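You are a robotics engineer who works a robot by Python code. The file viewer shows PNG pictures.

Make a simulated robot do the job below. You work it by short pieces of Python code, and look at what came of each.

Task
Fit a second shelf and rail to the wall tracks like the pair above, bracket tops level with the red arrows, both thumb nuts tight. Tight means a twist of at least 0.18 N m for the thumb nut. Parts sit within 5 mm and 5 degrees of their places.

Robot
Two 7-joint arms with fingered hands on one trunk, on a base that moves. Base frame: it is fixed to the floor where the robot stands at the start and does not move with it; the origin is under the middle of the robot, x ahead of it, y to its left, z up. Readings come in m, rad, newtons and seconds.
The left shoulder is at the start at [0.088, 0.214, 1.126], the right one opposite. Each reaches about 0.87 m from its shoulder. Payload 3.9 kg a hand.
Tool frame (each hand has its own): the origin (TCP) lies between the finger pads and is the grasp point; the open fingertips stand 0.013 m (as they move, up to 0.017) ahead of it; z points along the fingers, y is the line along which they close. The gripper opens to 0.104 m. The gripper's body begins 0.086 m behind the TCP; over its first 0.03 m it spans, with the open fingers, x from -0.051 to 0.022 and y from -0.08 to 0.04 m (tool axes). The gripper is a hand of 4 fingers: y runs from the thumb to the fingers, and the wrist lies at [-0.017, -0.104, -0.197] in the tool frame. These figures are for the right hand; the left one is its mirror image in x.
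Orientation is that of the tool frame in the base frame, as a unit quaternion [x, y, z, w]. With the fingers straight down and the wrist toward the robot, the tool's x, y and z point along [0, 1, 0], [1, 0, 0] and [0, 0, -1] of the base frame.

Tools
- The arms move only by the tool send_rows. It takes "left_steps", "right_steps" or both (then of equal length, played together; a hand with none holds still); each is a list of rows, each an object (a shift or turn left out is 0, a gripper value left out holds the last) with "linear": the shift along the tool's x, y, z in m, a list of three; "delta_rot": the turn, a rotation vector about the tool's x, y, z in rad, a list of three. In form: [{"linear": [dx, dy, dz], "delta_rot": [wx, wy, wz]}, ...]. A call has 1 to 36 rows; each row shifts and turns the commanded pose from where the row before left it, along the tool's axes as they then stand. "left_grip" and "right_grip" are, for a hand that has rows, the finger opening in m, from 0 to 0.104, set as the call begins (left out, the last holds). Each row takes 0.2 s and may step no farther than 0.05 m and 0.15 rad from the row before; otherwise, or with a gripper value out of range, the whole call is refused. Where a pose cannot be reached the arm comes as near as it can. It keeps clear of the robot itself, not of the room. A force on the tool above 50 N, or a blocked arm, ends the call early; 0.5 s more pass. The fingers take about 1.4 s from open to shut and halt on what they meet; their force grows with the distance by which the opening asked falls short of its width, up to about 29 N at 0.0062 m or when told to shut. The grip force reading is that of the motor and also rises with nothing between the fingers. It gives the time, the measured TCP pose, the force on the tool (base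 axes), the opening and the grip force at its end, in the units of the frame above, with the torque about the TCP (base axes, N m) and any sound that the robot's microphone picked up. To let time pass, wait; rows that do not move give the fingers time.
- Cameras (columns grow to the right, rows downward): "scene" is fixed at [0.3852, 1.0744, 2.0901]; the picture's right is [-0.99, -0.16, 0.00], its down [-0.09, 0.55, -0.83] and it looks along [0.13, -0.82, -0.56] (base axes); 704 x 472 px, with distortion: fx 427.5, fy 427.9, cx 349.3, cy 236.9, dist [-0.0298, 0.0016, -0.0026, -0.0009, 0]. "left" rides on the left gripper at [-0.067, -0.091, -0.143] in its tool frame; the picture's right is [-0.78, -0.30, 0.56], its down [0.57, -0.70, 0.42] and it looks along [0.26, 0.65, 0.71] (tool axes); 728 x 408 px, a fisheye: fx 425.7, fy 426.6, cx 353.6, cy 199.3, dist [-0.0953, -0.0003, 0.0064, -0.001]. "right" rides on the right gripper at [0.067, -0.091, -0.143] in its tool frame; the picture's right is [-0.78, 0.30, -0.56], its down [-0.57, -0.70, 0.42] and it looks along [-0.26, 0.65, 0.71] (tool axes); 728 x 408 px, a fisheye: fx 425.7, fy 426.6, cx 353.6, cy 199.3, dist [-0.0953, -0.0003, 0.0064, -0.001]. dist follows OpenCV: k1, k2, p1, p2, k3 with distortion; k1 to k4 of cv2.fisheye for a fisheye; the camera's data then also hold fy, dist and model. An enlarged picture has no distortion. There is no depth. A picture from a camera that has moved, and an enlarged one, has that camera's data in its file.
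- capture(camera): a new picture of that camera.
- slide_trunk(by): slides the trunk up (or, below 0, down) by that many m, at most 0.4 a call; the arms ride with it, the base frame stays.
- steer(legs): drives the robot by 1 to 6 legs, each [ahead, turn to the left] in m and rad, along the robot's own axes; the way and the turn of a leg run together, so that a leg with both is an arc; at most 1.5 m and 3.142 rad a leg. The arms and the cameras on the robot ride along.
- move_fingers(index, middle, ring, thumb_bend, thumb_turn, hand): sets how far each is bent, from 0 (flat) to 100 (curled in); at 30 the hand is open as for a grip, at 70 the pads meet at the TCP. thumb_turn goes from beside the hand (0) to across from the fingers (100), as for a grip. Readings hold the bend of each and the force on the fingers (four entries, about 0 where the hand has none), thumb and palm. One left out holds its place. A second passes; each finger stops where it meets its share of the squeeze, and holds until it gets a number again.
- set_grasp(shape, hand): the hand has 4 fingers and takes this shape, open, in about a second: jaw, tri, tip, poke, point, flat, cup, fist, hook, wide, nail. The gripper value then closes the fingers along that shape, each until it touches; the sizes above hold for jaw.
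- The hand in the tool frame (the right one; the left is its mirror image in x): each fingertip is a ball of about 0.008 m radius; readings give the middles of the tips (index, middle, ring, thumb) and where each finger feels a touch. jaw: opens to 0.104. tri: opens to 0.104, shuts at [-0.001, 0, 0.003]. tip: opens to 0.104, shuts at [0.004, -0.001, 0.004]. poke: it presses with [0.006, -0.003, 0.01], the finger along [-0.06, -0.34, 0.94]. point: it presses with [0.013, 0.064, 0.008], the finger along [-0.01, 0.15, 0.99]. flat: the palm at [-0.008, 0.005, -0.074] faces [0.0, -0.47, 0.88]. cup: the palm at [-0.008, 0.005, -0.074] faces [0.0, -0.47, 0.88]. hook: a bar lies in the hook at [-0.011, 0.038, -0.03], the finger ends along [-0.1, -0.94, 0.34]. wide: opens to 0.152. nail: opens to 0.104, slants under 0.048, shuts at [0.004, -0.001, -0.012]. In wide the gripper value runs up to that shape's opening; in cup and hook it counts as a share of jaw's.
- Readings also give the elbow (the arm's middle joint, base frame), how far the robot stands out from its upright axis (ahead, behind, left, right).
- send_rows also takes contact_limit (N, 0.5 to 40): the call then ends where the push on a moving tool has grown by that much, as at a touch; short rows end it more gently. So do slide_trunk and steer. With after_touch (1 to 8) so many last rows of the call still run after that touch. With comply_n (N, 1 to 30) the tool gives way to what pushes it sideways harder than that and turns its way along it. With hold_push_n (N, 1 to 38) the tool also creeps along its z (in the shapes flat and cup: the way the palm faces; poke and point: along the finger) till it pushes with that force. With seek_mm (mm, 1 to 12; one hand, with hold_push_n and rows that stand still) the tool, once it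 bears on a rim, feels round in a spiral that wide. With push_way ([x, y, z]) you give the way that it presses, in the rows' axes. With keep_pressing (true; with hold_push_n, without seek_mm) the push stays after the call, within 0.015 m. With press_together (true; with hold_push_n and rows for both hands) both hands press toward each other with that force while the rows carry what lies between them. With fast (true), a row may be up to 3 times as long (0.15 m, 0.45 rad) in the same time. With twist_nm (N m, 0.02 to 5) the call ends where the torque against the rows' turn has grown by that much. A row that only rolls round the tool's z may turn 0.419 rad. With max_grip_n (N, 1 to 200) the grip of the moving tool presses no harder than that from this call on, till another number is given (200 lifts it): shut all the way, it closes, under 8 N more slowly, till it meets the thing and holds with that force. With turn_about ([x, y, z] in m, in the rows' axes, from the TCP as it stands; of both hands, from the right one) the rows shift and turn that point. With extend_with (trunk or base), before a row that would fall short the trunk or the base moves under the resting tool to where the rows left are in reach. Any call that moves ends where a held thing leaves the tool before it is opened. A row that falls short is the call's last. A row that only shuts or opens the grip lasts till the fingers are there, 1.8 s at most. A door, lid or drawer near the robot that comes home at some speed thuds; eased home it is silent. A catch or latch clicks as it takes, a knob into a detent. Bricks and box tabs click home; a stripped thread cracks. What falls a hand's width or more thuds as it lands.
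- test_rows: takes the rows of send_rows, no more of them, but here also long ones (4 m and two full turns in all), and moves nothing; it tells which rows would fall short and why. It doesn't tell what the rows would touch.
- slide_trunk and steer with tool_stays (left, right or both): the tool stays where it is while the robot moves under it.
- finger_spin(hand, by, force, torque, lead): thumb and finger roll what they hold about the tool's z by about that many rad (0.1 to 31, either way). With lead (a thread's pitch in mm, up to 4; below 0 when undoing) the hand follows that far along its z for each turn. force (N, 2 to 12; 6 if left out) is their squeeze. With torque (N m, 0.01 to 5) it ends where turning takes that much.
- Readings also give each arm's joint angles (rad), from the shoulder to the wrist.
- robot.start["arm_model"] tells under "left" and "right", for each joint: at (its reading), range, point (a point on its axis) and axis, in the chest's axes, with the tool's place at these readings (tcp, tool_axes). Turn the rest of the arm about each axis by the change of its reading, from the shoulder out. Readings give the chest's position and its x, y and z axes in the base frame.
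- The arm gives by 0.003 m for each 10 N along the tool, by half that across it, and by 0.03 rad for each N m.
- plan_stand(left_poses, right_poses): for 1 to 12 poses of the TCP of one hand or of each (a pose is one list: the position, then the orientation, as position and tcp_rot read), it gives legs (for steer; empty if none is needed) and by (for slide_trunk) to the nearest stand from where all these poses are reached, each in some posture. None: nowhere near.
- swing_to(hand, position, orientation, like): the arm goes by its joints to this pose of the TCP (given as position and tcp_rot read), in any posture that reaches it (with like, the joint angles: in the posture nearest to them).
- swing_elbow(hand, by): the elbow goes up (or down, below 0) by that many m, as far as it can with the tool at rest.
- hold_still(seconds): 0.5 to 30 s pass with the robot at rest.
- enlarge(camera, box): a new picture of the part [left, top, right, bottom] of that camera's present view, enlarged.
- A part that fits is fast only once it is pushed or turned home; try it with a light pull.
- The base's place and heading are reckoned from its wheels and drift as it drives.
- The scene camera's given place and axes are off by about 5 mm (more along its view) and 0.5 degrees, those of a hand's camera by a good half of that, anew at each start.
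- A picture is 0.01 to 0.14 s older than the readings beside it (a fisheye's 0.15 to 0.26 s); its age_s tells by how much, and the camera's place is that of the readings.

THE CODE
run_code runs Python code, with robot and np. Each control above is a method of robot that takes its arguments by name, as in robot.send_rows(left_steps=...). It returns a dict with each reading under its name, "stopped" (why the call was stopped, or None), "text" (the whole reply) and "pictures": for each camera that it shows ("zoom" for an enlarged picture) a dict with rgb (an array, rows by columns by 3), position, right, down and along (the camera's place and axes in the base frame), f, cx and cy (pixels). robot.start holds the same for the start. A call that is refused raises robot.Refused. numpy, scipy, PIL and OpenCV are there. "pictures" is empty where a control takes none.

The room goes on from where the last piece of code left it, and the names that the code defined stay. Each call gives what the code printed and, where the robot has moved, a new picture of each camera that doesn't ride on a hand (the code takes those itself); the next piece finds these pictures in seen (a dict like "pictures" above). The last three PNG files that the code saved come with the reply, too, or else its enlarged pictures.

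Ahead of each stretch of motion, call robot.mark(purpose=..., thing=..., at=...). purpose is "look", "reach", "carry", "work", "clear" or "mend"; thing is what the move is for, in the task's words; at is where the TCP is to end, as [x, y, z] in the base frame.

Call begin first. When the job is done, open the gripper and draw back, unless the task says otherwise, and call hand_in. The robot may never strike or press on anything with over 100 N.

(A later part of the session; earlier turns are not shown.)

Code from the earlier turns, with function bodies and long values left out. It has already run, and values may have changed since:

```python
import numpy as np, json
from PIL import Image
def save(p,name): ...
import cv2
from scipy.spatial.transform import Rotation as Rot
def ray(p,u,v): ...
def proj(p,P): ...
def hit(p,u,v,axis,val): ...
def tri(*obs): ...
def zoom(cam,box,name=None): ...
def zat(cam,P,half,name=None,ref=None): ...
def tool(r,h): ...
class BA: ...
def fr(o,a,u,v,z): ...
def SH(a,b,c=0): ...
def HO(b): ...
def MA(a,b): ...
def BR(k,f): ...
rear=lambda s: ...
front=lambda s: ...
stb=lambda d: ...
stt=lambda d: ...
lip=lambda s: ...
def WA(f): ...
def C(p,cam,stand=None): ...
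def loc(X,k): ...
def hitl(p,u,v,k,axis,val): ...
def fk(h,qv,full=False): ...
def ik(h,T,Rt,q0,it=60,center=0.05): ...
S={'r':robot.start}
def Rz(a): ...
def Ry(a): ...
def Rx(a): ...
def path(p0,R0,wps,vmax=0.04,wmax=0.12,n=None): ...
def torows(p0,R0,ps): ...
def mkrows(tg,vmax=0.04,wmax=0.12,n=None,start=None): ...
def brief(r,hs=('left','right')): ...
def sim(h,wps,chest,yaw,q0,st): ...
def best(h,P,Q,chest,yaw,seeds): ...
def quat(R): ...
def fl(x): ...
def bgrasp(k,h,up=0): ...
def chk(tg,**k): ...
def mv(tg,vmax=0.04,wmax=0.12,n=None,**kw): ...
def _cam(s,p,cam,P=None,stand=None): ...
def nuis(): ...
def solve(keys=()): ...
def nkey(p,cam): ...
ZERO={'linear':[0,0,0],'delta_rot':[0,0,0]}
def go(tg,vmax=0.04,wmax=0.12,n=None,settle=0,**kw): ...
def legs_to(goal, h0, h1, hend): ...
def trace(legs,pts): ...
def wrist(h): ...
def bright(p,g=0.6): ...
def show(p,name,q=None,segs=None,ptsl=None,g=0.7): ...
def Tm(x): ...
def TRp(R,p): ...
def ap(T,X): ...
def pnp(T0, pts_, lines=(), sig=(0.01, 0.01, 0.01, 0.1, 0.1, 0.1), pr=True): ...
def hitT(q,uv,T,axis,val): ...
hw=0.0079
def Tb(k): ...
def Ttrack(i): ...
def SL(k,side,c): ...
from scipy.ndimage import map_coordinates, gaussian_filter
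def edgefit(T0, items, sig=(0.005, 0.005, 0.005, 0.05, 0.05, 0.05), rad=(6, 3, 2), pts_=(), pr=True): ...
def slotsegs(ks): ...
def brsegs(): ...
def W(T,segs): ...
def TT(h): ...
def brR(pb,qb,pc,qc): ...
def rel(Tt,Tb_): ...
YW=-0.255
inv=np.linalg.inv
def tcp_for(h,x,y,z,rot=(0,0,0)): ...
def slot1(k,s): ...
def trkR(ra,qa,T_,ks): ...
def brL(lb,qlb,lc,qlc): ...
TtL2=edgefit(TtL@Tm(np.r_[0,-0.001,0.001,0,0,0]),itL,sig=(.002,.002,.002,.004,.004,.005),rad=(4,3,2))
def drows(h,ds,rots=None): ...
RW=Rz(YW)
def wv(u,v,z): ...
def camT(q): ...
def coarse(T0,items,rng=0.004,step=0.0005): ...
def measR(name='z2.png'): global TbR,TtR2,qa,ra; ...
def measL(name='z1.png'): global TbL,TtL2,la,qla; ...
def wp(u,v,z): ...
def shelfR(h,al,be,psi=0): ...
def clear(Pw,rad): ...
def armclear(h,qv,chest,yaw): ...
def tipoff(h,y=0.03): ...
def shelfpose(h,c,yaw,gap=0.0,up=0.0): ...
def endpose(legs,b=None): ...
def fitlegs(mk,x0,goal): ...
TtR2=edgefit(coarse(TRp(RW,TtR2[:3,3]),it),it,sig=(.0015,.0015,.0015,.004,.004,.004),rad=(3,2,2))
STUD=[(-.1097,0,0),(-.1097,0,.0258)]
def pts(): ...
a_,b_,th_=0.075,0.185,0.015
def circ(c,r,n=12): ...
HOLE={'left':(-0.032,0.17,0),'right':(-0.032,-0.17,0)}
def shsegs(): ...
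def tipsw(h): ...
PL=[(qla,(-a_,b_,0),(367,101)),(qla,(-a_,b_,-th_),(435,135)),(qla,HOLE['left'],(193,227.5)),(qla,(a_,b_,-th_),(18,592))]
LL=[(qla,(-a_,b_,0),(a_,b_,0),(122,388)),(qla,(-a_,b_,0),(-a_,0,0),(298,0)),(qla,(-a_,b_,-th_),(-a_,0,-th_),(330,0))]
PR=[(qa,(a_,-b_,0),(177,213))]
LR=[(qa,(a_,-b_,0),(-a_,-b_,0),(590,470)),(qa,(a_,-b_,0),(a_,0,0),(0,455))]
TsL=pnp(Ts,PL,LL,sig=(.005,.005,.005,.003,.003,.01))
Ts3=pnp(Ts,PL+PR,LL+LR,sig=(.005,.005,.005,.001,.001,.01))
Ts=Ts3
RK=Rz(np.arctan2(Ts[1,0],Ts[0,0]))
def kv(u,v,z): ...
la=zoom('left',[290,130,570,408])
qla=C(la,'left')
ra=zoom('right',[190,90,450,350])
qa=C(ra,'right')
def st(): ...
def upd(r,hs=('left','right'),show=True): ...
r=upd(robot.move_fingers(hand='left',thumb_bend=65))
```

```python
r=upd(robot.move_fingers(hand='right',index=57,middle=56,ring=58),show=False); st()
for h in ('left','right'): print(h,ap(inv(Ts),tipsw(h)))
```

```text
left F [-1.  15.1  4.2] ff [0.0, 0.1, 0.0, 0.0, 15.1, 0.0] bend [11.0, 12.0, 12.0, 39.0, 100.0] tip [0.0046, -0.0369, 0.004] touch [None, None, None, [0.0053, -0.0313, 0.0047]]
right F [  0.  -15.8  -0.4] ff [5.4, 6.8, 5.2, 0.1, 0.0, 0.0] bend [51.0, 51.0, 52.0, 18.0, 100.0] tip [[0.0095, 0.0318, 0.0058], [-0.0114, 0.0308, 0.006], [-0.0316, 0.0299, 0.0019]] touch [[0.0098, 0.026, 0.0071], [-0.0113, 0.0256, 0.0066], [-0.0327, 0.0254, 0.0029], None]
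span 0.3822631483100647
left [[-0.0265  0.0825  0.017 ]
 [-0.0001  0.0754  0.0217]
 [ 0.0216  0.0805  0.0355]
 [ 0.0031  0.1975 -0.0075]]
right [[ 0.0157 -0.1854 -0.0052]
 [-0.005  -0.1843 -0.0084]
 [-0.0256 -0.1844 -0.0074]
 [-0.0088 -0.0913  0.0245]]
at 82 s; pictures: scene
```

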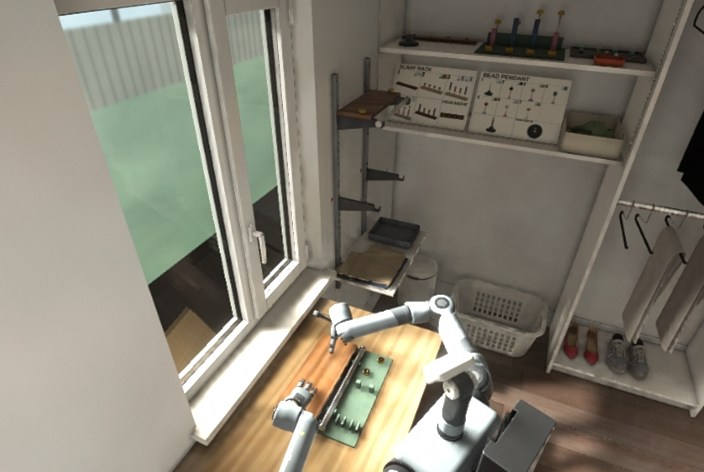

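```python
robot.mark(purpose='carry',thing='shelf',at=fl(tool(S['r'],'right')[0]+[0,0,0.02]))
r=upd(robot.slide_trunk(by=0.02),show=False); st()
r=upd(robot.hold_still(seconds=0.6),show=False); st()
la=zoom('left',[290,130,570,408]); qla=C(la,'left'); ra=zoom('right',[190,90,450,350]); qa=C(ra,'right')
Tg=TRp(np.eye(3),[0,0,0.02])@Ts@Tm(np.r_[0,0.006,0,0,0,0])
show(la,'z1.png',qla,W(Tg,shsegs()),tipsw('left'),g=0.8); show(ra,'z2.png',qa,W(Tg,shsegs()),tipsw('right'),g=0.8)
lb=zoom('left',[200,0,480,200]); qlb=C(lb,'left'); show(lb,'z3.png',qlb,W(Tg,shsegs()),g=0.8)
```

```text
left F [-0.5 15.9 -3. ] ff [0.1, 0.0, 0.0, 0.0, 15.9, 0.1] bend [11.0, 12.0, 12.0, 39.0, 100.0] tip [0.0036, -0.0381, 0.0037] touch [None, None, None, [0.0036, -0.0336, 0.0052]]
right F [ -1.3 -15.4  -3.1] ff [4.7, 6.0, 5.0, 0.0, 0.0, 0.0] bend [51.0, 51.0, 53.0, 18.0, 100.0] tip [[0.0095, 0.0314, 0.0038], [-0.0114, 0.0308, 0.006], [-0.0316, 0.0299, 0.0019]] touch [[0.0094, 0.0258, 0.0074], [-0.0111, 0.0266, 0.0069], [-0.0322, 0.0259, 0.0027], None]
span 0.38041073791114033
left F [ 0.2 15.6 -2.6] ff [0.0, 0.0, 0.1, 0.1, 16.1, 0.1] bend [11.0, 12.0, 12.0, 39.0, 100.0] tip [0.0036, -0.0381, 0.0037] touch [None, None, None, [0.0038, -0.0332, 0.0054]]
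right F [ -0.2 -16.   -2.4] ff [5.3, 6.1, 4.6, 0.1, 0.0, 0.0] bend [51.0, 51.0, 53.0, 18.0, 100.0] tip [[0.0095, 0.0314, 0.0038], [-0.0114, 0.0308, 0.006], [-0.0316, 0.0299, 0.0019]] touch [[0.0097, 0.0266, 0.0074], [-0.0097, 0.0254, 0.0074], [-0.0324, 0.0239, 0.0024], None]
span 0.38050217169293854
at 83 s; pictures: scene, z1.png, z2.png, z3.png
```

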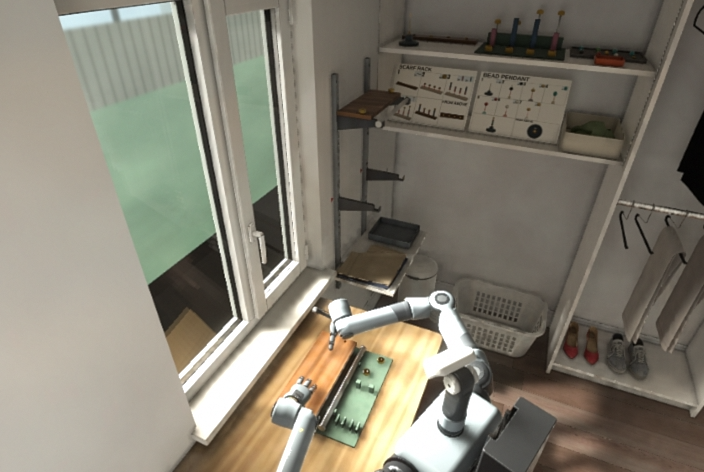

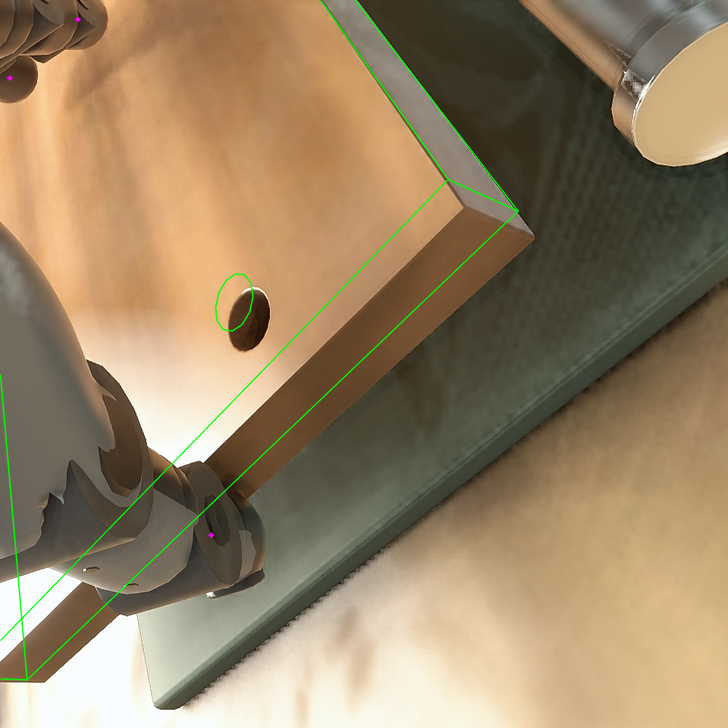

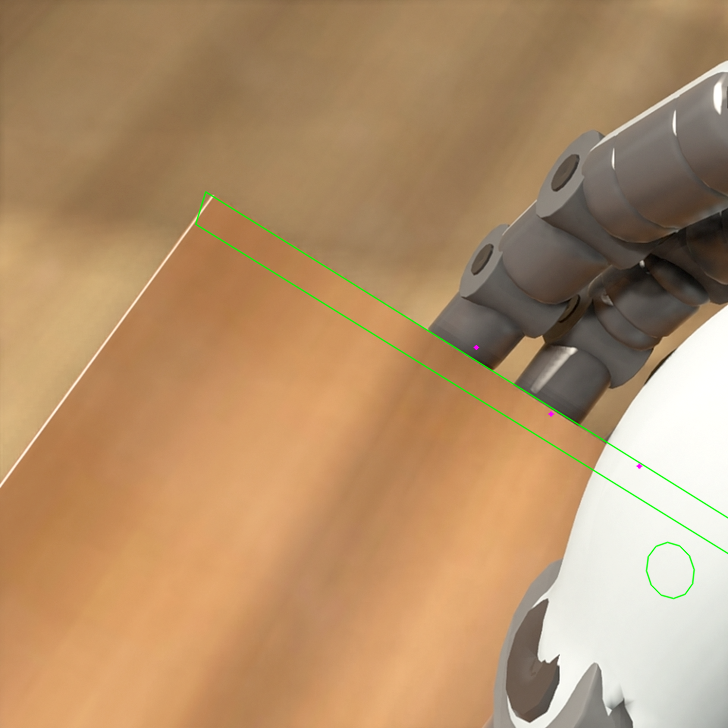

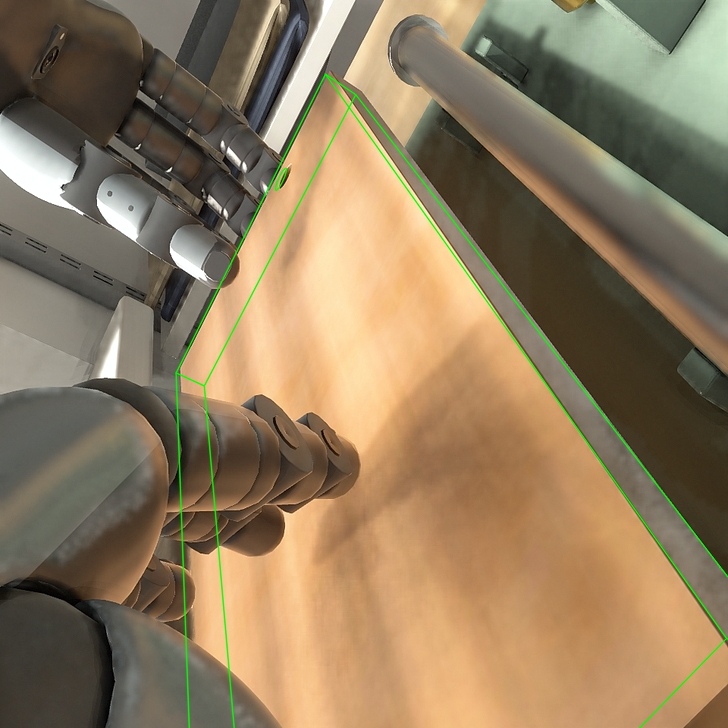

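```python
def shitems(la,qla,lb,qlb,ra=None,qa=None):
    it=[(la,qla,(-a_,b_,0),(-0.025,b_,0)),(la,qla,(-a_,b_,-th_),(-0.02,b_,-th_)),(la,qla,(-a_,b_,0),(-a_,b_,-th_)),(la,qla,(-a_,b_,0),(-a_,0.14,0)),(la,qla,(-a_,b_,-th_),(-a_,0.14,-th_)),(la,qla,(0.045,b_,-th_),(a_,b_,-th_))]
    it+=[(lb,qlb,(-a_,0.15,0),(-a_,0,0)),(lb,qlb,(-a_,0,0),(-a_,-b_,0)),(lb,qlb,(-a_,-b_,0),(-0.035,-b_,0)),(lb,qlb,(0.035,-b_,0),(a_,-b_,0))]
    if ra is not None: it+=[(ra,qa,(a_,-b_,0),(0.03,-b_,0)),(ra,qa,(a_,-b_,0),(a_,-0.13,0))]
    return it
TsH=pnp(Tg,[(qla,(-a_,b_,0),(464,206)),(qla,(-a_,b_,-th_),(534,237)),(qla,HOLE['left'],(249,319)),(qla,(a_,b_,-th_),(44,682)),(qlb,(-a_,-b_,0),(329,72)),(qlb,(a_,-b_,0),(179,371)),(qa,(a_,-b_,0),(213,195))],
   [(qa,(a_,-b_,0),(-a_,-b_,0),(607,440)),(qa,(a_,-b_,0),(a_,0,0),(0,488)),(qla,(-a_,b_,0),(a_,b_,0),(205,461))],sig=(.005,.005,.005,.05,.02,.02))
print('rot',np.degrees(Rot.from_matrix(RK.T@TsH[:3,:3]).as_rotvec()))
for h in ('left','right'): print(h,ap(inv(TsH),tipsw(h)))
CS={'left':inv(camT(qla))@TsH,'right':inv(camT(qa))@TsH}
la0,ra0=la,ra
robot.mark(purpose='carry',thing='shelf',at=fl(tool(S['r'],'right')[0]+[0,0,0.375]))
r=upd(robot.slide_trunk(by=0.378)); st()
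r=upd(robot.hold_still(seconds=0.5),show=False); st()
la=zoom('left',[290,130,570,408]); qla=C(la,'left'); ra=zoom('right',[190,90,450,350]); qa=C(ra,'right')
show(la,'z1.png',qla,W(camT(qla)@CS['left'],shsegs()),g=0.8); show(ra,'z2.png',qa,W(camT(qa)@CS['right'],shsegs()),g=0.8)
print((camT(qla)@CS['left'])[:3,3])
```

```text
delta [ 0.0005  0.0001 -0.0031 -0.0127  0.0016 -0.0102] sd [0.0001 0.0002 0.0002 0.0008 0.0018 0.0005] res [ 0.6  1.  -2.7 -1.7  1.2 -0.2 -0.5 -1.4 -0.8 -0.2 -0.5 -0.7  0.2  0.2  4.8  0.4 -0.5]
rot [-0.7718  0.1024 -0.5822]
left [[-0.0276  0.0747  0.0164]
 [-0.0011  0.0677  0.021 ]
 [ 0.0205  0.0729  0.0347]
 [ 0.0001  0.1913 -0.0074]]
right [[ 0.0196 -0.1899 -0.005 ]
 [-0.0007 -0.1888 -0.0102]
 [-0.0213 -0.1891 -0.0092]
 [-0.0056 -0.0964  0.0244]]
t 88.6 stopped None base [0.1971, 0.4162, -0.595] chest [0.1969, 0.4154, 1.3905]
left [0.7022, 0.2275, 1.2087] [0.973, -0.131, 0.161, 0.1] F [3.4, 15.6, -2.7] T [0.03, 0.03, 0.13] open 0.1089 gf 7.9 ff [0.0, 0.0, 0.1, 0.0, 15.8, 0.1] q [0.635, 1.386, -0.667, 2.349, 1.279, -0.745, -0.225] el [0.6276, 0.7145, 1.363]
right [0.6373, -0.0822, 1.2172] [0.983, -0.111, 0.091, -0.115] F [-4.8, -14.2, -2.1] T [-0.19, 0.02, 0.13] open 0.0846 gf 8.0 ff [5.0, 7.1, 3.6, 0.0, 0.1, 0.1] q [1.471, 1.014, -1.374, 1.751, 1.276, -1.597, 2.299] el [0.2548, -0.084, 1.4392]
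left F [-0.4 16.  -2.7] ff [0.0, 0.0, 0.1, 0.0, 15.8, 0.1] bend [11.0, 12.0, 12.0, 39.0, 100.0] tip [0.0041, -0.039, 0.0039] touch [None, None, None, [0.0038, -0.0328, 0.0052]]
right F [ -1.3 -14.9  -2.1] ff [5.0, 7.1, 3.6, 0.0, 0.1, 0.1] bend [52.0, 52.0, 53.0, 18.0, 100.0] tip [[0.0095, 0.0314, 0.0038], [-0.0107, 0.0293, 0.0059], [-0.0316, 0.0299, 0.0019]] touch [[0.0101, 0.0248, 0.005], [-0.0116, 0.0258, 0.0071], [-0.0324, 0.0248, 0.0041], None]
span 0.3824171460733634
left F [ 0.3 16.  -3.1] ff [0.0, 0.0, 0.0, 0.1, 16.0, 0.0] bend [11.0, 12.0, 12.0, 39.0, 100.0] tip [0.0041, -0.039, 0.0039] touch [None, None, None, [0.0038, -0.0331, 0.0055]]
right F [ -0.3 -15.7  -2.5] ff [5.0, 6.8, 4.1, 0.0, 0.0, 0.0] bend [52.0, 52.0, 52.0, 18.0, 100.0] tip [[0.0099, 0.0295, 0.0047], [-0.0107, 0.0293, 0.0059], [-0.0321, 0.0301, 0.0024]] touch [[0.01, 0.0252, 0.0061], [-0.0112, 0.0252, 0.0075], [-0.0327, 0.0251, 0.0035], None]
span 0.3818728756434236
[0.6704 0.0749 1.2094]
at 89 s; pictures: scene, z1.png, z2.png
```

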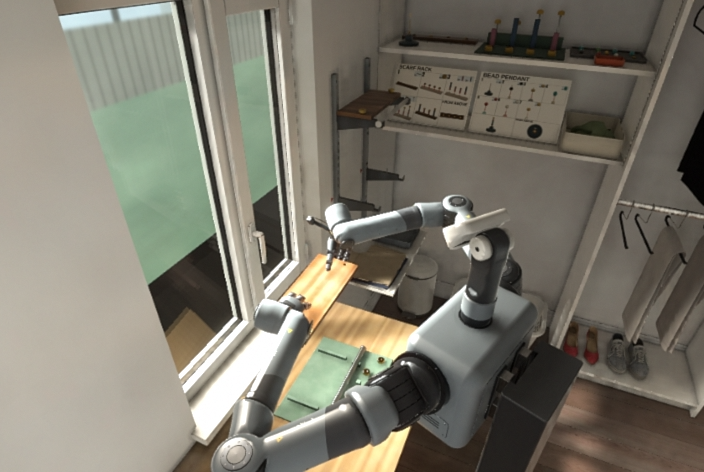

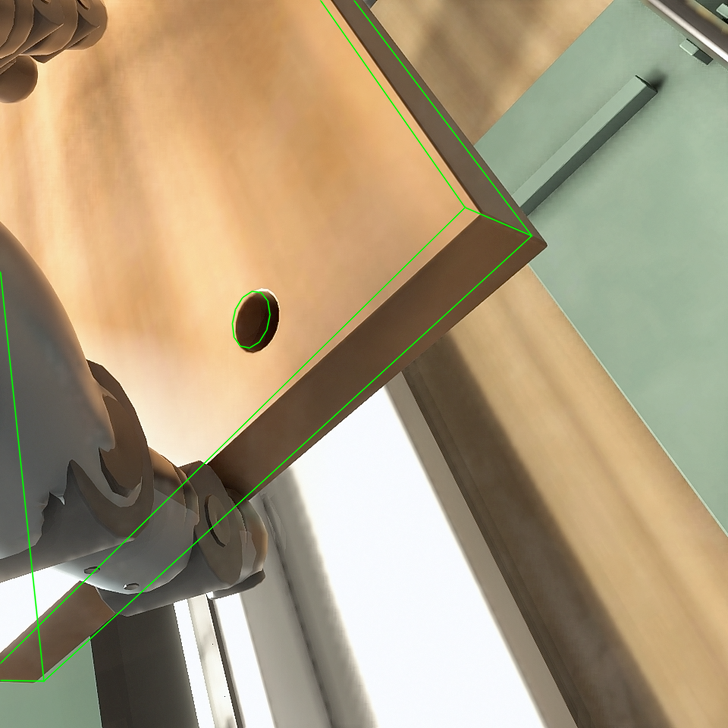

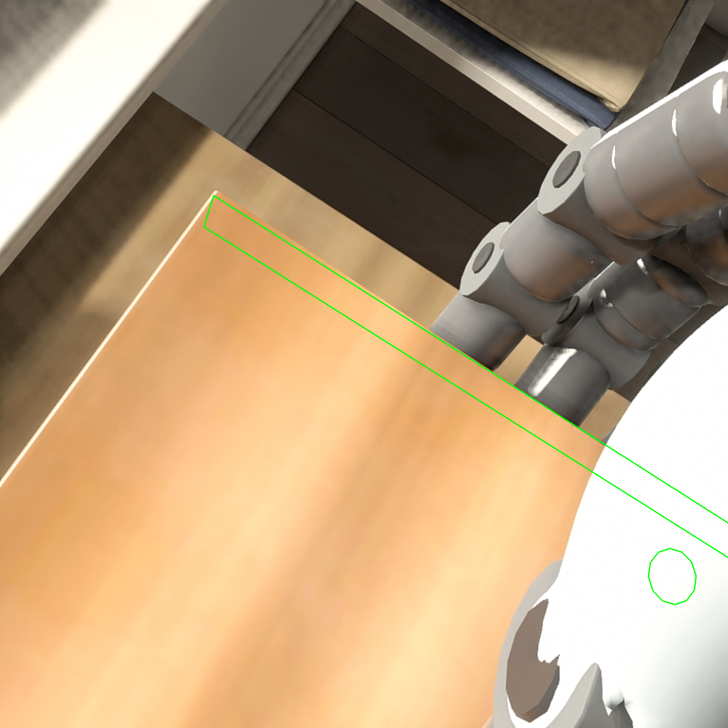

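```python
lb=zoom('left',[200,0,480,200]); qlb=C(lb,'left')
T1=pnp(camT(qla)@CS['left'],[(qla,(-a_,b_,0),(480,213)),(qla,(-a_,b_,-th_),(547,244)),(qla,HOLE['left'],(257,320)),(qla,(a_,b_,-th_),(41,682)),(qa,(a_,-b_,0),(215,192))],
   [(qa,(a_,-b_,0),(-a_,-b_,0),(607,442)),(qa,(a_,-b_,0),(a_,0,0),(0,486)),(qla,(-a_,b_,0),(a_,b_,0),(208,463))],sig=(.005,.005,.005,.05,.02,.02))
T1=edgefit(T1,shitems(la,qla,lb,qlb,ra,qa),sig=(.002,.002,.002,.01,.01,.01),rad=(5,3,2))
print('rot',np.degrees(Rot.from_matrix(RK.T@T1[:3,:3]).as_rotvec()),T1[:3,3])
for h in ('left','right'): print(h,ap(inv(T1),tipsw(h)))
show(lb,'z3.png',qlb,W(T1,shsegs()),g=0.8); show(la,'z1.png',qla,W(T1,shsegs()),g=0.8)
a=np.asarray(la0['rgb']).astype(np.uint8); b=np.asarray(la['rgb']).astype(np.uint8)
Image.fromarray(np.hstack([cv2.resize(x[400:700,0:330],None,fx=2,fy=2) for x in (a,b)])).save('z2.png')
```

```text
delta [-0.0009  0.0006 -0.0011  0.0028 -0.0208 -0.0021] sd [0.0001 0.0003 0.0005 0.0019 0.0025 0.0005] res [-0.2 -0.6 -2.9 -2.1  1.9  1.3 -0.6  0.3  1.2 -1.1  2.2  0.2 -2.9]
n 175 med 0.34 delta [-0.0001  0.0006  0.0012  0.0022 -0.0164  0.0022] sd [0.     0.0001 0.0001 0.0003 0.0012 0.0002]
rot [-0.5298 -2.0074 -0.5529] [0.6696 0.0763 1.2094]
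left [[-0.0264  0.0752  0.0185]
 [ 0.0002  0.0683  0.0221]
 [ 0.0224  0.0735  0.035 ]
 [ 0.001   0.1926 -0.007 ]]
right [[ 0.0195 -0.189  -0.0045]
 [-0.0008 -0.1886 -0.008 ]
 [-0.0224 -0.1903 -0.0074]
 [-0.005  -0.0975  0.0257]]
at 89 s; pictures: z3.png, z1.png, z2.png
```

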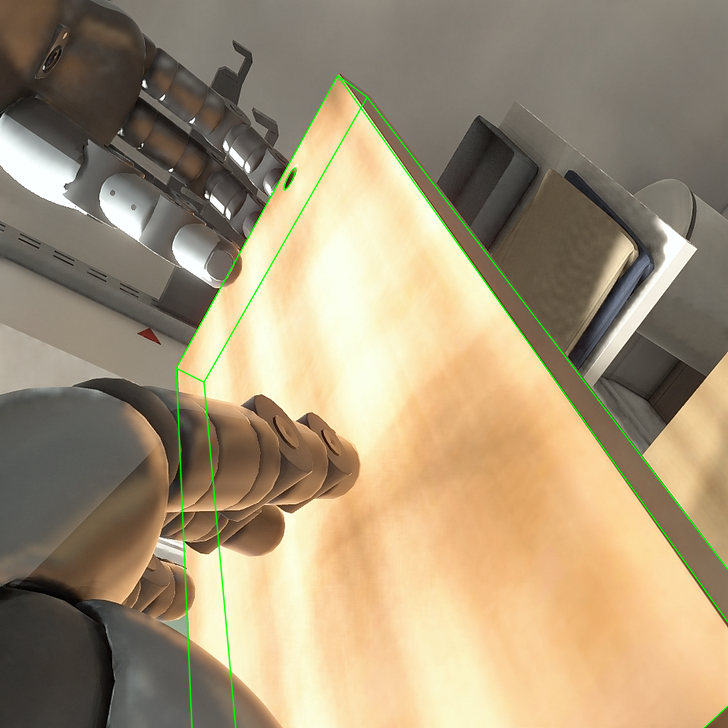

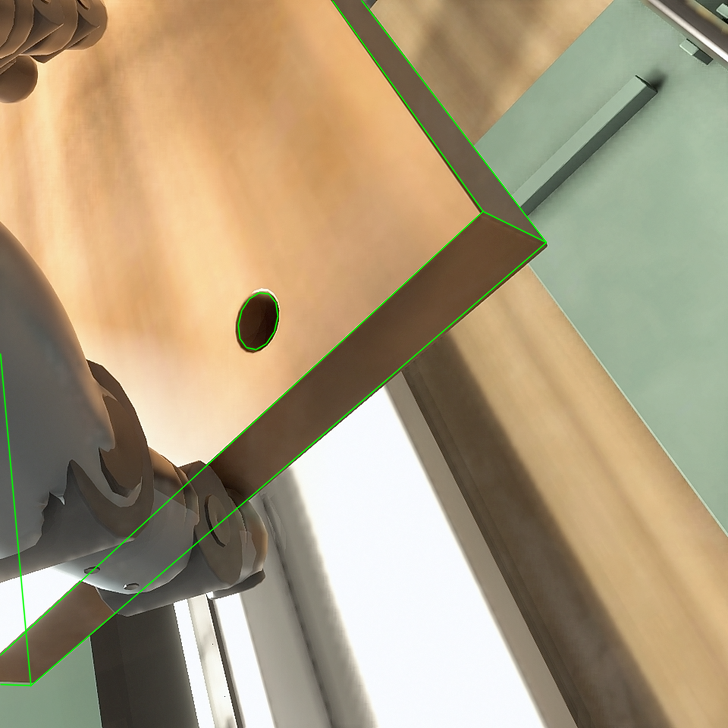

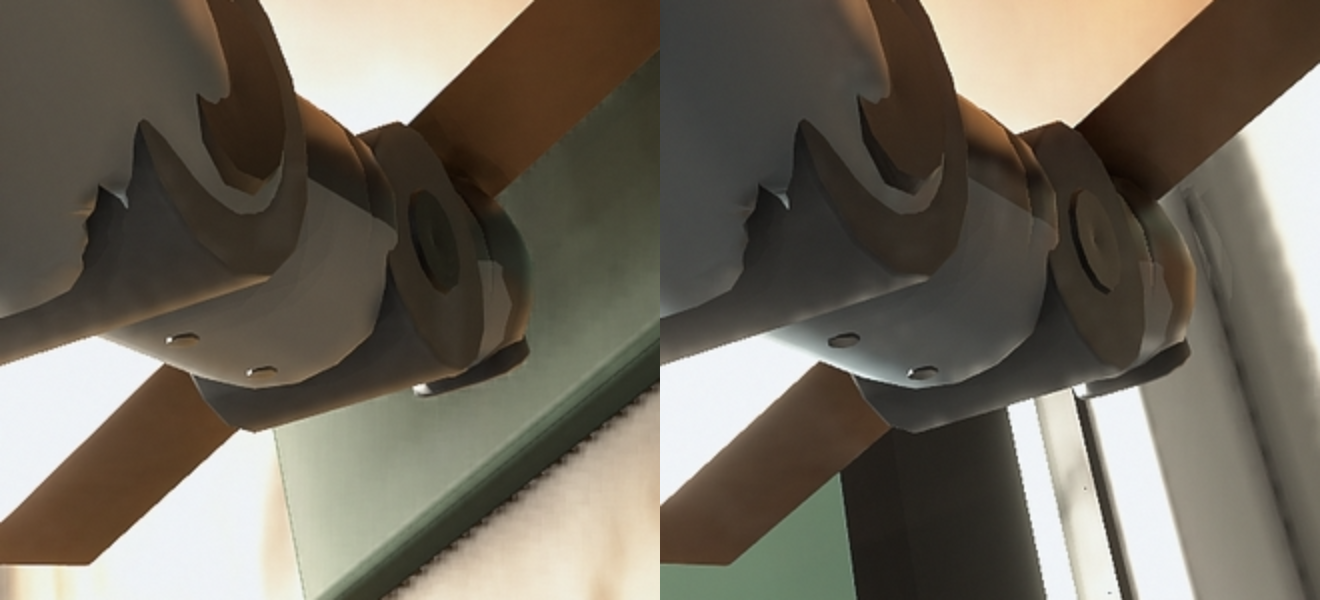

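```python
x,y,th=S['r']['robot x, y, heading']
relc=Rz(-th)@(T1[:3,3]-[x,y,0]); rely=np.arctan2(T1[1,0],T1[0,0])-th; print(relc,rely)
hW=YW-rely
fin=wp(-0.098,-0.17,0)-Rz(hW)@np.r_[relc[:2],0]
stop1=fin-Rz(hW)@np.array([0.17,0,0]); print(loc(fin,'W'),loc(stop1,'W'),hW-YW)
legs=fitlegs(lambda x:[[-0.10,x[0]],[x[1],0],[0.40,x[2]],[0,0.36]],[-1.3,0.6,1.0],np.r_[stop1[:2],hW]); print(legs)
P_=pts(); P_.update({'sRR':ap(T1,[a_,-b_,0])[0],'sRL':ap(T1,[a_,b_,0])[0],'sFR':ap(T1,[-a_,-b_,0])[0],'Rcam':qa['position']})
trace(legs,P_)
```

```text
[ 0.5818 -0.0166  1.2094] 0.34561458501613884
[-0.6398  0.0427  0.    ] [-0.7997  0.1003  0.    ] -0.34561458501613884
[[-0.1, -1.4130140401308573], [0.5231543454613546, 0.0], [0.4, 1.0473994551154742], [0.0, 0.36]]
Rtcp u -1.22 -0.26 v -0.47 0.49 end [-0.258  -0.2878  0.0568]
Rwr u -1.17 -0.31 v -0.4 0.54 end [-0.3081 -0.2363  0.2684]
Ltcp u -0.91 -0.26 v -0.2 0.8 end [-0.2704  0.0285  0.0481]
Lwr u -0.78 -0.3 v -0.08 0.94 end [-0.3157  0.1627  0.2209]
Rel u -1.37 -0.63 v -0.42 0.71 end [-0.6285 -0.3827  0.2784]
Lel u -0.49 -0.31 v 0.17 1.26 end [-0.4616  0.4826  0.2022]
baseFR u -1.21 -0.63 v -0.26 0.74 end [-0.6313 -0.2201 -1.1608]
baseFL u -0.76 -0.45 v 0.07 0.99 end [-0.474   0.2122 -1.1608]
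baseBL u -0.95 -0.57 v 0.39 1.24 end [-0.9533  0.3866 -1.1608]
colL u -0.84 -0.73 v 0.2 1.01 end [-0.8192  0.1994 -1.1608]
colBL u -1.0 -0.69 v 0.26 1.19 end [-0.9978  0.2644 -1.1608]
sRR u -1.23 -0.19 v -0.52 0.46 end [-0.191  -0.3113  0.053 ]
sRL u -0.86 -0.18 v -0.24 0.83 end [-0.1897  0.0586  0.0496]
sFR u -1.25 -0.34 v -0.45 0.47 end [-0.3409 -0.3109  0.0477]
Rcam u -1.15 -0.21 v -0.44 0.54 end [-0.2139 -0.232   0.2265]
-0.01586887303835984 -0.3497171422250643 -0.6006145850153801
at 89 s; pictures: none, as the robot has not moved
```

```python
stop1=stop1+wv(0,10,0)
legs=fitlegs(lambda x:[[-0.10,x[0]],[x[1],0],[0.42,x[2]],[0,0.08]],[-1.3,0.6,1.0],np.r_[stop1[:2],hW]); print(legs)
trace(legs,P_)
```

```text
[[-0.1, -1.4886790445355476], [0.5339955033050862, 0.0], [0.42, 1.403064459519409], [0.0, 0.08]]
Rtcp u -1.3 -0.26 v -0.42 0.48 end [-0.2579 -0.2778  0.0568]
Rwr u -1.25 -0.31 v -0.35 0.54 end [-0.3081 -0.2263  0.2684]
Ltcp u -0.98 -0.26 v -0.18 0.8 end [-0.2704  0.0385  0.0481]
Lwr u -0.85 -0.3 v -0.07 0.94 end [-0.3156  0.1727  0.2209]
Rel u -1.42 -0.63 v -0.39 0.75 end [-0.6285 -0.3727  0.2784]
Lel u -0.55 -0.31 v 0.14 1.26 end [-0.4615  0.4926  0.2022]
baseFR u -1.26 -0.63 v -0.22 0.76 end [-0.6312 -0.2101 -1.1608]
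baseFL u -0.82 -0.45 v 0.09 0.99 end [-0.474   0.2222 -1.1608]
baseBL u -0.95 -0.55 v 0.4 1.24 end [-0.9533  0.3965 -1.1608]
colL u -0.89 -0.72 v 0.21 1.01 end [-0.8192  0.2094 -1.1608]
colBL u -1.0 -0.67 v 0.27 1.19 end [-0.9977  0.2744 -1.1608]
sRR u -1.32 -0.19 v -0.48 0.46 end [-0.191  -0.3014  0.053 ]
sRL u -0.95 -0.18 v -0.23 0.83 end [-0.1897  0.0686  0.0496]
sFR u -1.33 -0.34 v -0.4 0.47 end [-0.3409 -0.3009  0.0477]
Rcam u -1.24 -0.21 v -0.41 0.54 end [-0.2139 -0.222   0.2265]
-0.01334137620354543 -0.34005487160763515 -0.6006145850161402
at 89 s; pictures: none, as the robot has not moved
```

```python
legs=fitlegs(lambda x:[[-0.17,x[0]],[x[1],0],[0.42,x[2]],[0,0.08]],[-1.3,0.6,1.0],np.r_[stop1[:2],hW]); print(legs)
trace(legs,{k:P_[k] for k in ('Rtcp','Rel','colBL','sRR','baseFR')})
CS={'left':inv(camT(qla))@T1,'right':inv(camT(qa))@T1}
robot.mark(purpose='carry',thing='shelf',at=fl(wp(-0.26,-0.28,0.057)))
r=upd(robot.steer(legs=legs)); 
r=upd(robot.hold_still(seconds=0.5),show=False); st()
def measS(rad=(10,5,2)):
    global la,qla,lb,qlb,ra,qa,TS
    la=zoom('left',[290,130,570,408]); qla=C(la,'left'); ra=zoom('right',[190,90,450,350]); qa=C(ra,'right'); lb=zoom('left',[200,0,480,200]); qlb=C(lb,'left')
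    T0=camT(qla)@CS['left']; it=shitems(la,qla,lb,qlb); best_=None
    def score(T):
        s=0
        for p,q,A,B in it:
            g=GG[id(p)]; X=np.array(A)+(np.array(B)-np.array(A))*np.linspace(.1,.9,8)[:,None]; U=proj(q,ap(T,X)); s+=np.minimum(map_coordinates(g,[U[:,1],U[:,0]],order=1),0.05).sum()
        return s
    GG={id(p):np.hypot(*np.gradient(gaussian_filter(np.log(np.asarray(p['rgb']).astype(float).mean(2)+6),2))) for p in (la,lb)}
    c=[T0@Tm(np.r_[0,dy,dz,0,pt,0]) for pt in np.radians(np.arange(-6,6.1,.5)) for dz in (-.002,-.001,0,.001) for dy in (-.002,-.001,0,.001,.002)]
    TS=edgefit(max(c,key=score),it,sig=(.002,.002,.002,.01,.02,.01),rad=rad[1:])
    CS['left']=inv(camT(qla))@TS
    print('shelf W',loc(TS[:3,3],'W'),'rot',np.degrees(Rot.from_matrix(RW.T@TS[:3,:3]).as_rotvec()).round(2))
    print('tips',ap(inv(TS),tipsw('left'))[3],ap(inv(TS),tipsw('right'))[:3].ravel())
measS()
show(la,'z1.png',qla,W(TS,shsegs()),g=0.8); show(lb,'z2.png',qlb,W(TS,shsegs()),g=0.8)
c6=robot.capture(camera='right')['pictures']['right']; show(c6,'r.png')
```

```text
[[-0.17, -1.4262500046465743], [0.5853456745387939, 0.0], [0.42, 1.3406354196305075], [0.0, 0.08]]
Rtcp u -1.27 -0.26 v -0.42 0.49 end [-0.2579 -0.2778  0.0568]
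Rel u -1.42 -0.63 v -0.39 0.77 end [-0.6285 -0.3727  0.2784]
colBL u -1.0 -0.72 v 0.27 1.24 end [-0.9977  0.2744 -1.1608]
sRR u -1.29 -0.19 v -0.48 0.46 end [-0.191  -0.3013  0.053 ]
baseFR u -1.26 -0.63 v -0.22 0.8 end [-0.6312 -0.2101 -1.1608]
-0.013342587775347466 -0.340046796171481 -0.6006145850160671
t 143.6 stopped None base [-0.0312, -0.3244, -0.607] chest [-0.0284, -0.3255, 1.3902]
left [0.4739, -0.5192, 1.2077] [0.973, -0.135, 0.161, 0.101] F [4.9, 14.6, -2.7] T [0.03, 0.02, 0.09] open 0.109 gf 8.1 ff [0.0, 0.1, 0.0, 0.0, 16.1, 0.0] q [0.635, 1.388, -0.665, 2.351, 1.279, -0.745, -0.225] el [0.4089, -0.0315, 1.3647]
right [0.406, -0.8282, 1.2173] [0.982, -0.116, 0.092, -0.114] F [-4.2, -16.2, -2.3] T [-0.17, 0.01, 0.17] open 0.0847 gf 7.7 ff [3.8, 6.6, 5.6, 0.1, 0.0, 0.0] q [1.473, 1.016, -1.372, 1.751, 1.278, -1.599, 2.297] el [0.0217, -0.8261, 1.4427]
{'cut short': 'leg 3'}
left F [ 0.8 16.1 -2.9] ff [0.0, 0.0, 0.1, 0.0, 16.2, 0.0] bend [11.0, 12.0, 12.0, 39.0, 100.0] tip [0.0041, -0.039, 0.0039] touch [None, None, None, [0.0041, -0.0331, 0.0051]]
right F [ -0.7 -16.2  -2.4] ff [3.9, 6.6, 5.7, 0.0, 0.0, 0.0] bend [52.0, 52.0, 53.0, 17.0, 100.0] tip [[0.0099, 0.0295, 0.0047], [-0.0107, 0.0296, 0.0051], [-0.0314, 0.0294, 0.003]] touch [[0.0101, 0.0249, 0.0061], [-0.0105, 0.0246, 0.0071], [-0.0321, 0.0246, 0.0039], None]
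span 0.3811002309737374
n 153 med 0.32 delta [-0.0009  0.0014  0.0008  0.0072 -0.0073 -0.0004] sd [0.0001 0.0004 0.0004 0.0013 0.0025 0.0006]
shelf W [-0.2805 -0.0915  0.0517] rot [-0.12 -0.45 -0.46]
tips [ 0.0025  0.189  -0.0117] [ 0.022  -0.1918 -0.0053  0.0017 -0.1919 -0.0088 -0.0191 -0.1924 -0.0097]
at 144 s; pictures: scene, z1.png, z2.png, r.png
```

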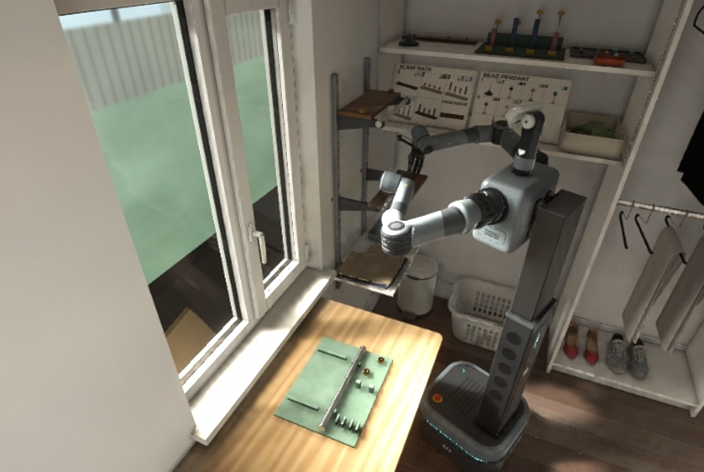

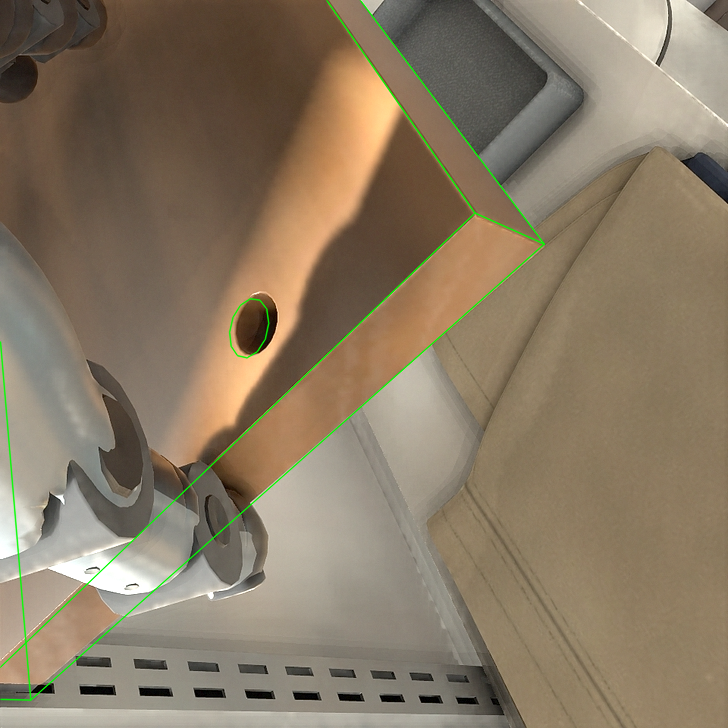

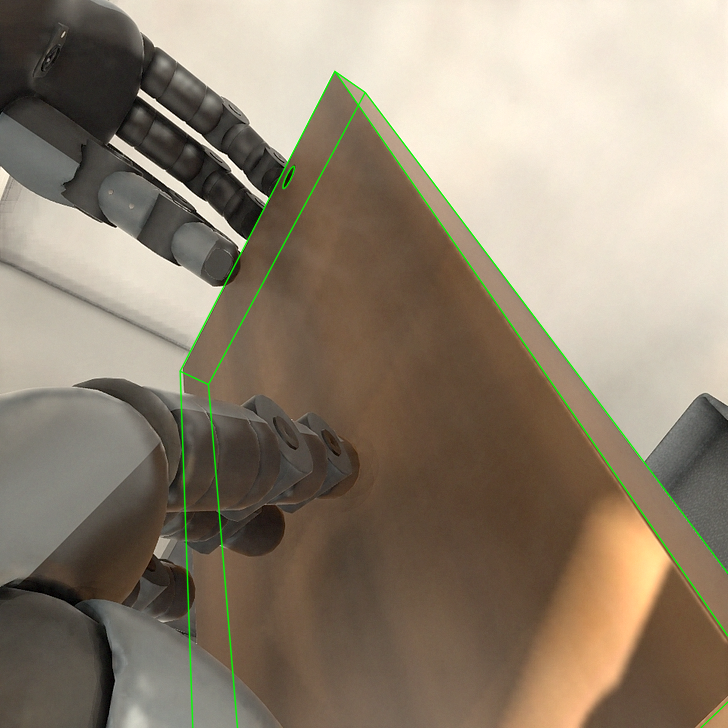

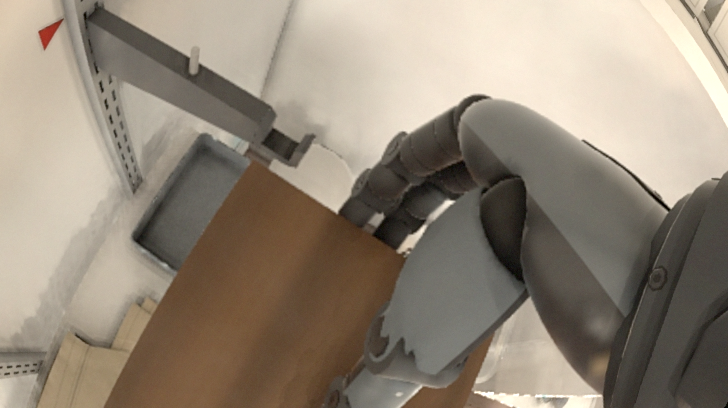

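```python
rd=zoom('right',[30,0,330,200]); qd=C(rd,'right')
ld=zoom('left',[290,330,520,408]); qld=C(ld,'left')
TR0=TRp(RW,TtR2[:3,3]); TL0=TRp(RW,TtL2[:3,3])
show(rd,'z1.png',qd,W(TR0,brsegs()+[STUD]+slotsegs(range(-10,1))))
show(ld,'z2.png',qld,W(TL0,brsegs()+[STUD]+slotsegs(range(-14,1))))
show(la,'z3.png',g=0.8)
```

```text
at 144 s; pictures: z1.png, z2.png, z3.png
```

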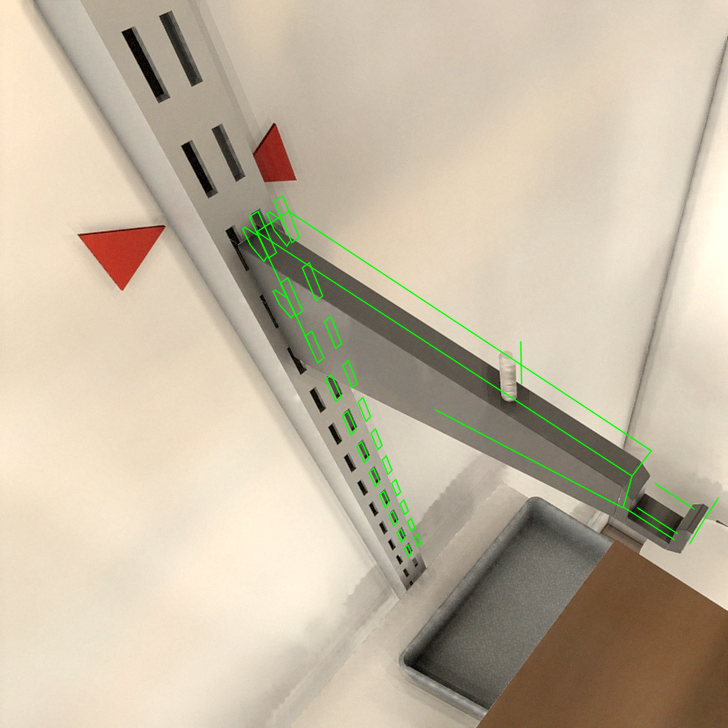

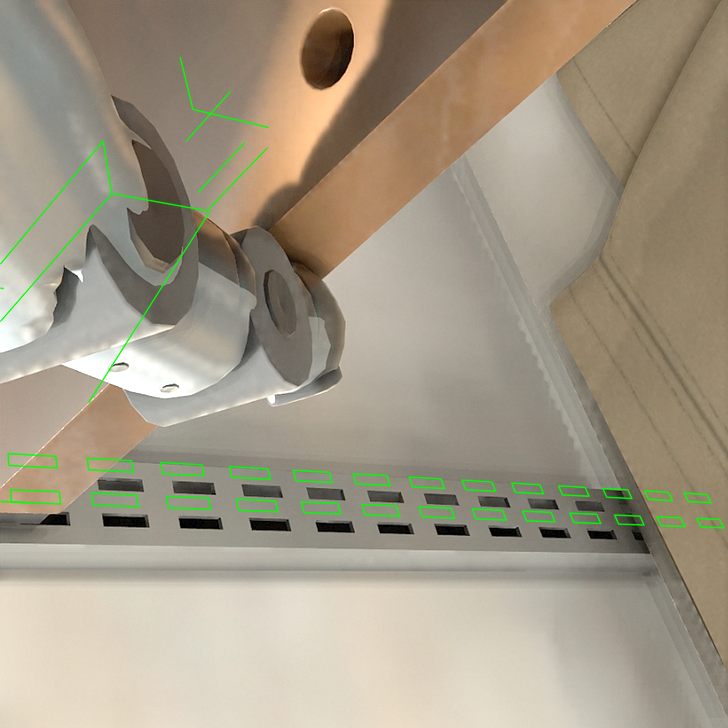

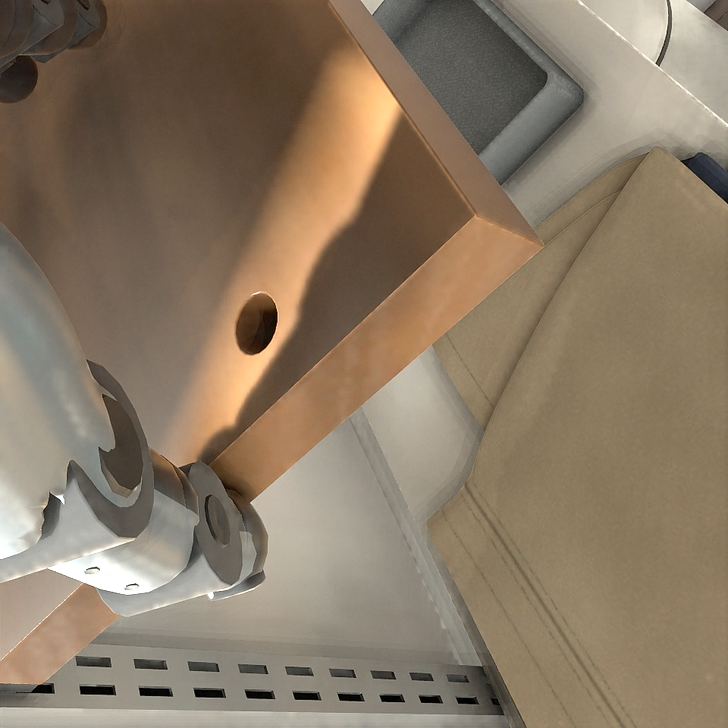

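```python
TR1=pnp(TR0,[(qd,SL(2,'L','TL'),(121,31)),(qd,SL(2,'L','BL'),(158,102)),(qd,SL(2,'R','TL'),(159,15)),(qd,SL(2,'R','BL'),(191,87)),(qd,SL(1,'L','TL'),(181,146)),(qd,SL(1,'L','BL'),(208,197)),(qd,SL(1,'R','TL'),(212,128)),(qd,SL(1,'R','BL'),(236,181)),(qd,(-.1103,-.001,.025),(506,357)),(qd,(-.1103,-.001,-.001),(509,397))],sig=(.02,.02,.002,.003,.003,.03))
it=[(rd,qd,a,b) for a,b in slotsegs([1,2,-3,-4,-5,-6,-7,-8])]+[(rd,qd,(-.01,hw-.0005,0),(-.1,hw-.001,-.001)),(rd,qd,(-.01,-hw-.0005,0),(-.1,-hw-.001,-.001))]
TR1=edgefit(TR1,it,sig=(.003,.003,.002,.003,.003,.02),rad=(3,2),pts_=[(qd,(-.1103,-.001,.025),np.array([506,357]))])
itl=[(ld,qld,a,b) for a,b in slotsegs(range(-11,-4))]
TL1=edgefit(coarse(TRp(RW,TL0[:3,3]+TR1[:3,3]-TR0[:3,3]),itl,0.005),itl,sig=(.003,.003,.002,.003,.003,.01),rad=(3,2))
print(TR1[:3,3],TL1[:3,3],Rot.from_matrix(TR1[:3,:3]).as_rotvec(),np.arctan2(-(TL1[0,3]-TR1[0,3]),TL1[1,3]-TR1[1,3]),np.linalg.norm(TL1[:3,3]-TR1[:3,3]))
def shelf_manual(c_ft,c_fb,hole,rear_b,far_f,far_r,rr,T0,extraL=()):
    return pnp(T0,[(qla,(-a_,b_,0),c_ft),(qla,(-a_,b_,-th_),c_fb),(qla,HOLE['left'],hole),(qla,(a_,b_,-th_),rear_b),(qlb,(-a_,-b_,0),far_f),(qlb,(a_,-b_,0),far_r)]+([(qa,(a_,-b_,0),rr)] if rr else []),extraL,sig=(.005,.005,.005,.03,.05,.03))
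TS=shelf_manual((476,215),(543,245),(256.5,323),(38,684),(335,72),(183,372),None,TS)
TS=edgefit(TS,shitems(la,qla,lb,qlb),sig=(.001,.001,.001,.005,.005,.005),rad=(2,2),pts_=[(qla,HOLE['left'],np.array([256.5,323]))])
CS['left']=inv(camT(qla))@TS
print('rot',np.degrees(Rot.from_matrix(RW.T@TS[:3,:3]).as_rotvec()).round(2),TS[:3,3]); print('tips',ap(inv(TS),tipsw('left'))[3],ap(inv(TS),tipsw('right'))[:3].ravel())
show(rd,'z1.png',qd,W(TR1,brsegs()+[STUD]+slotsegs(range(-10,3)))+W(TS,shsegs()))
show(ld,'z2.png',qld,W(TL1,slotsegs(range(-14,1)))+W(TS,shsegs()))
```

```text
delta [ 0.0009  0.0102 -0.0004 -0.0012 -0.0007  0.0099] sd [0.0005 0.0003 0.0004 0.0028 0.0026 0.0038] res [-0.  -0.3  0.5  0.7 -0.1 -0.   1.  -0.7 -0.6 -1.2  0.2  1.  -0.6  0.2  0.   0.4  0.3 -1.3 -0.6  1.1]
n 185 med 0.27 delta [ 0.0008 -0.0005 -0.0008  0.0014  0.0028  0.0076] sd [0.0006 0.0004 0.0006 0.0013 0.002  0.0021]
n 125 med 0.26 delta [-0.0022  0.0009  0.0023  0.0004  0.0008  0.0018] sd [0.0017 0.0007 0.0012 0.0014 0.0026 0.0079]
[ 0.6311 -0.9635  1.1597] [ 0.7109 -0.6336  1.1591] [ 0.0004  0.002  -0.2375] -0.23745457729203612 0.33951464116468666
delta [ 0.001  -0.0034 -0.0028 -0.0068 -0.0061 -0.0036] sd [0.0003 0.0002 0.0003 0.0015 0.0026 0.001 ] res [ 0.5 -0.2 -1.  -0.7 -0.6  0.8  1.3  0.9  2.   0.9 -1.6 -3.1]
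n 154 med 0.36 delta [-0.0007  0.0032  0.0027  0.0088 -0.0033  0.0044] sd [0.0001 0.0003 0.0004 0.0013 0.0026 0.0006]
rot [-0.01 -0.99 -0.42] [ 0.4384 -0.6666  1.2116]
tips [ 0.0022  0.1892 -0.0119] [ 0.0215 -0.1916 -0.005   0.0012 -0.1918 -0.0082 -0.0196 -0.1922 -0.009 ]
at 144 s; pictures: z1.png, z2.png
```

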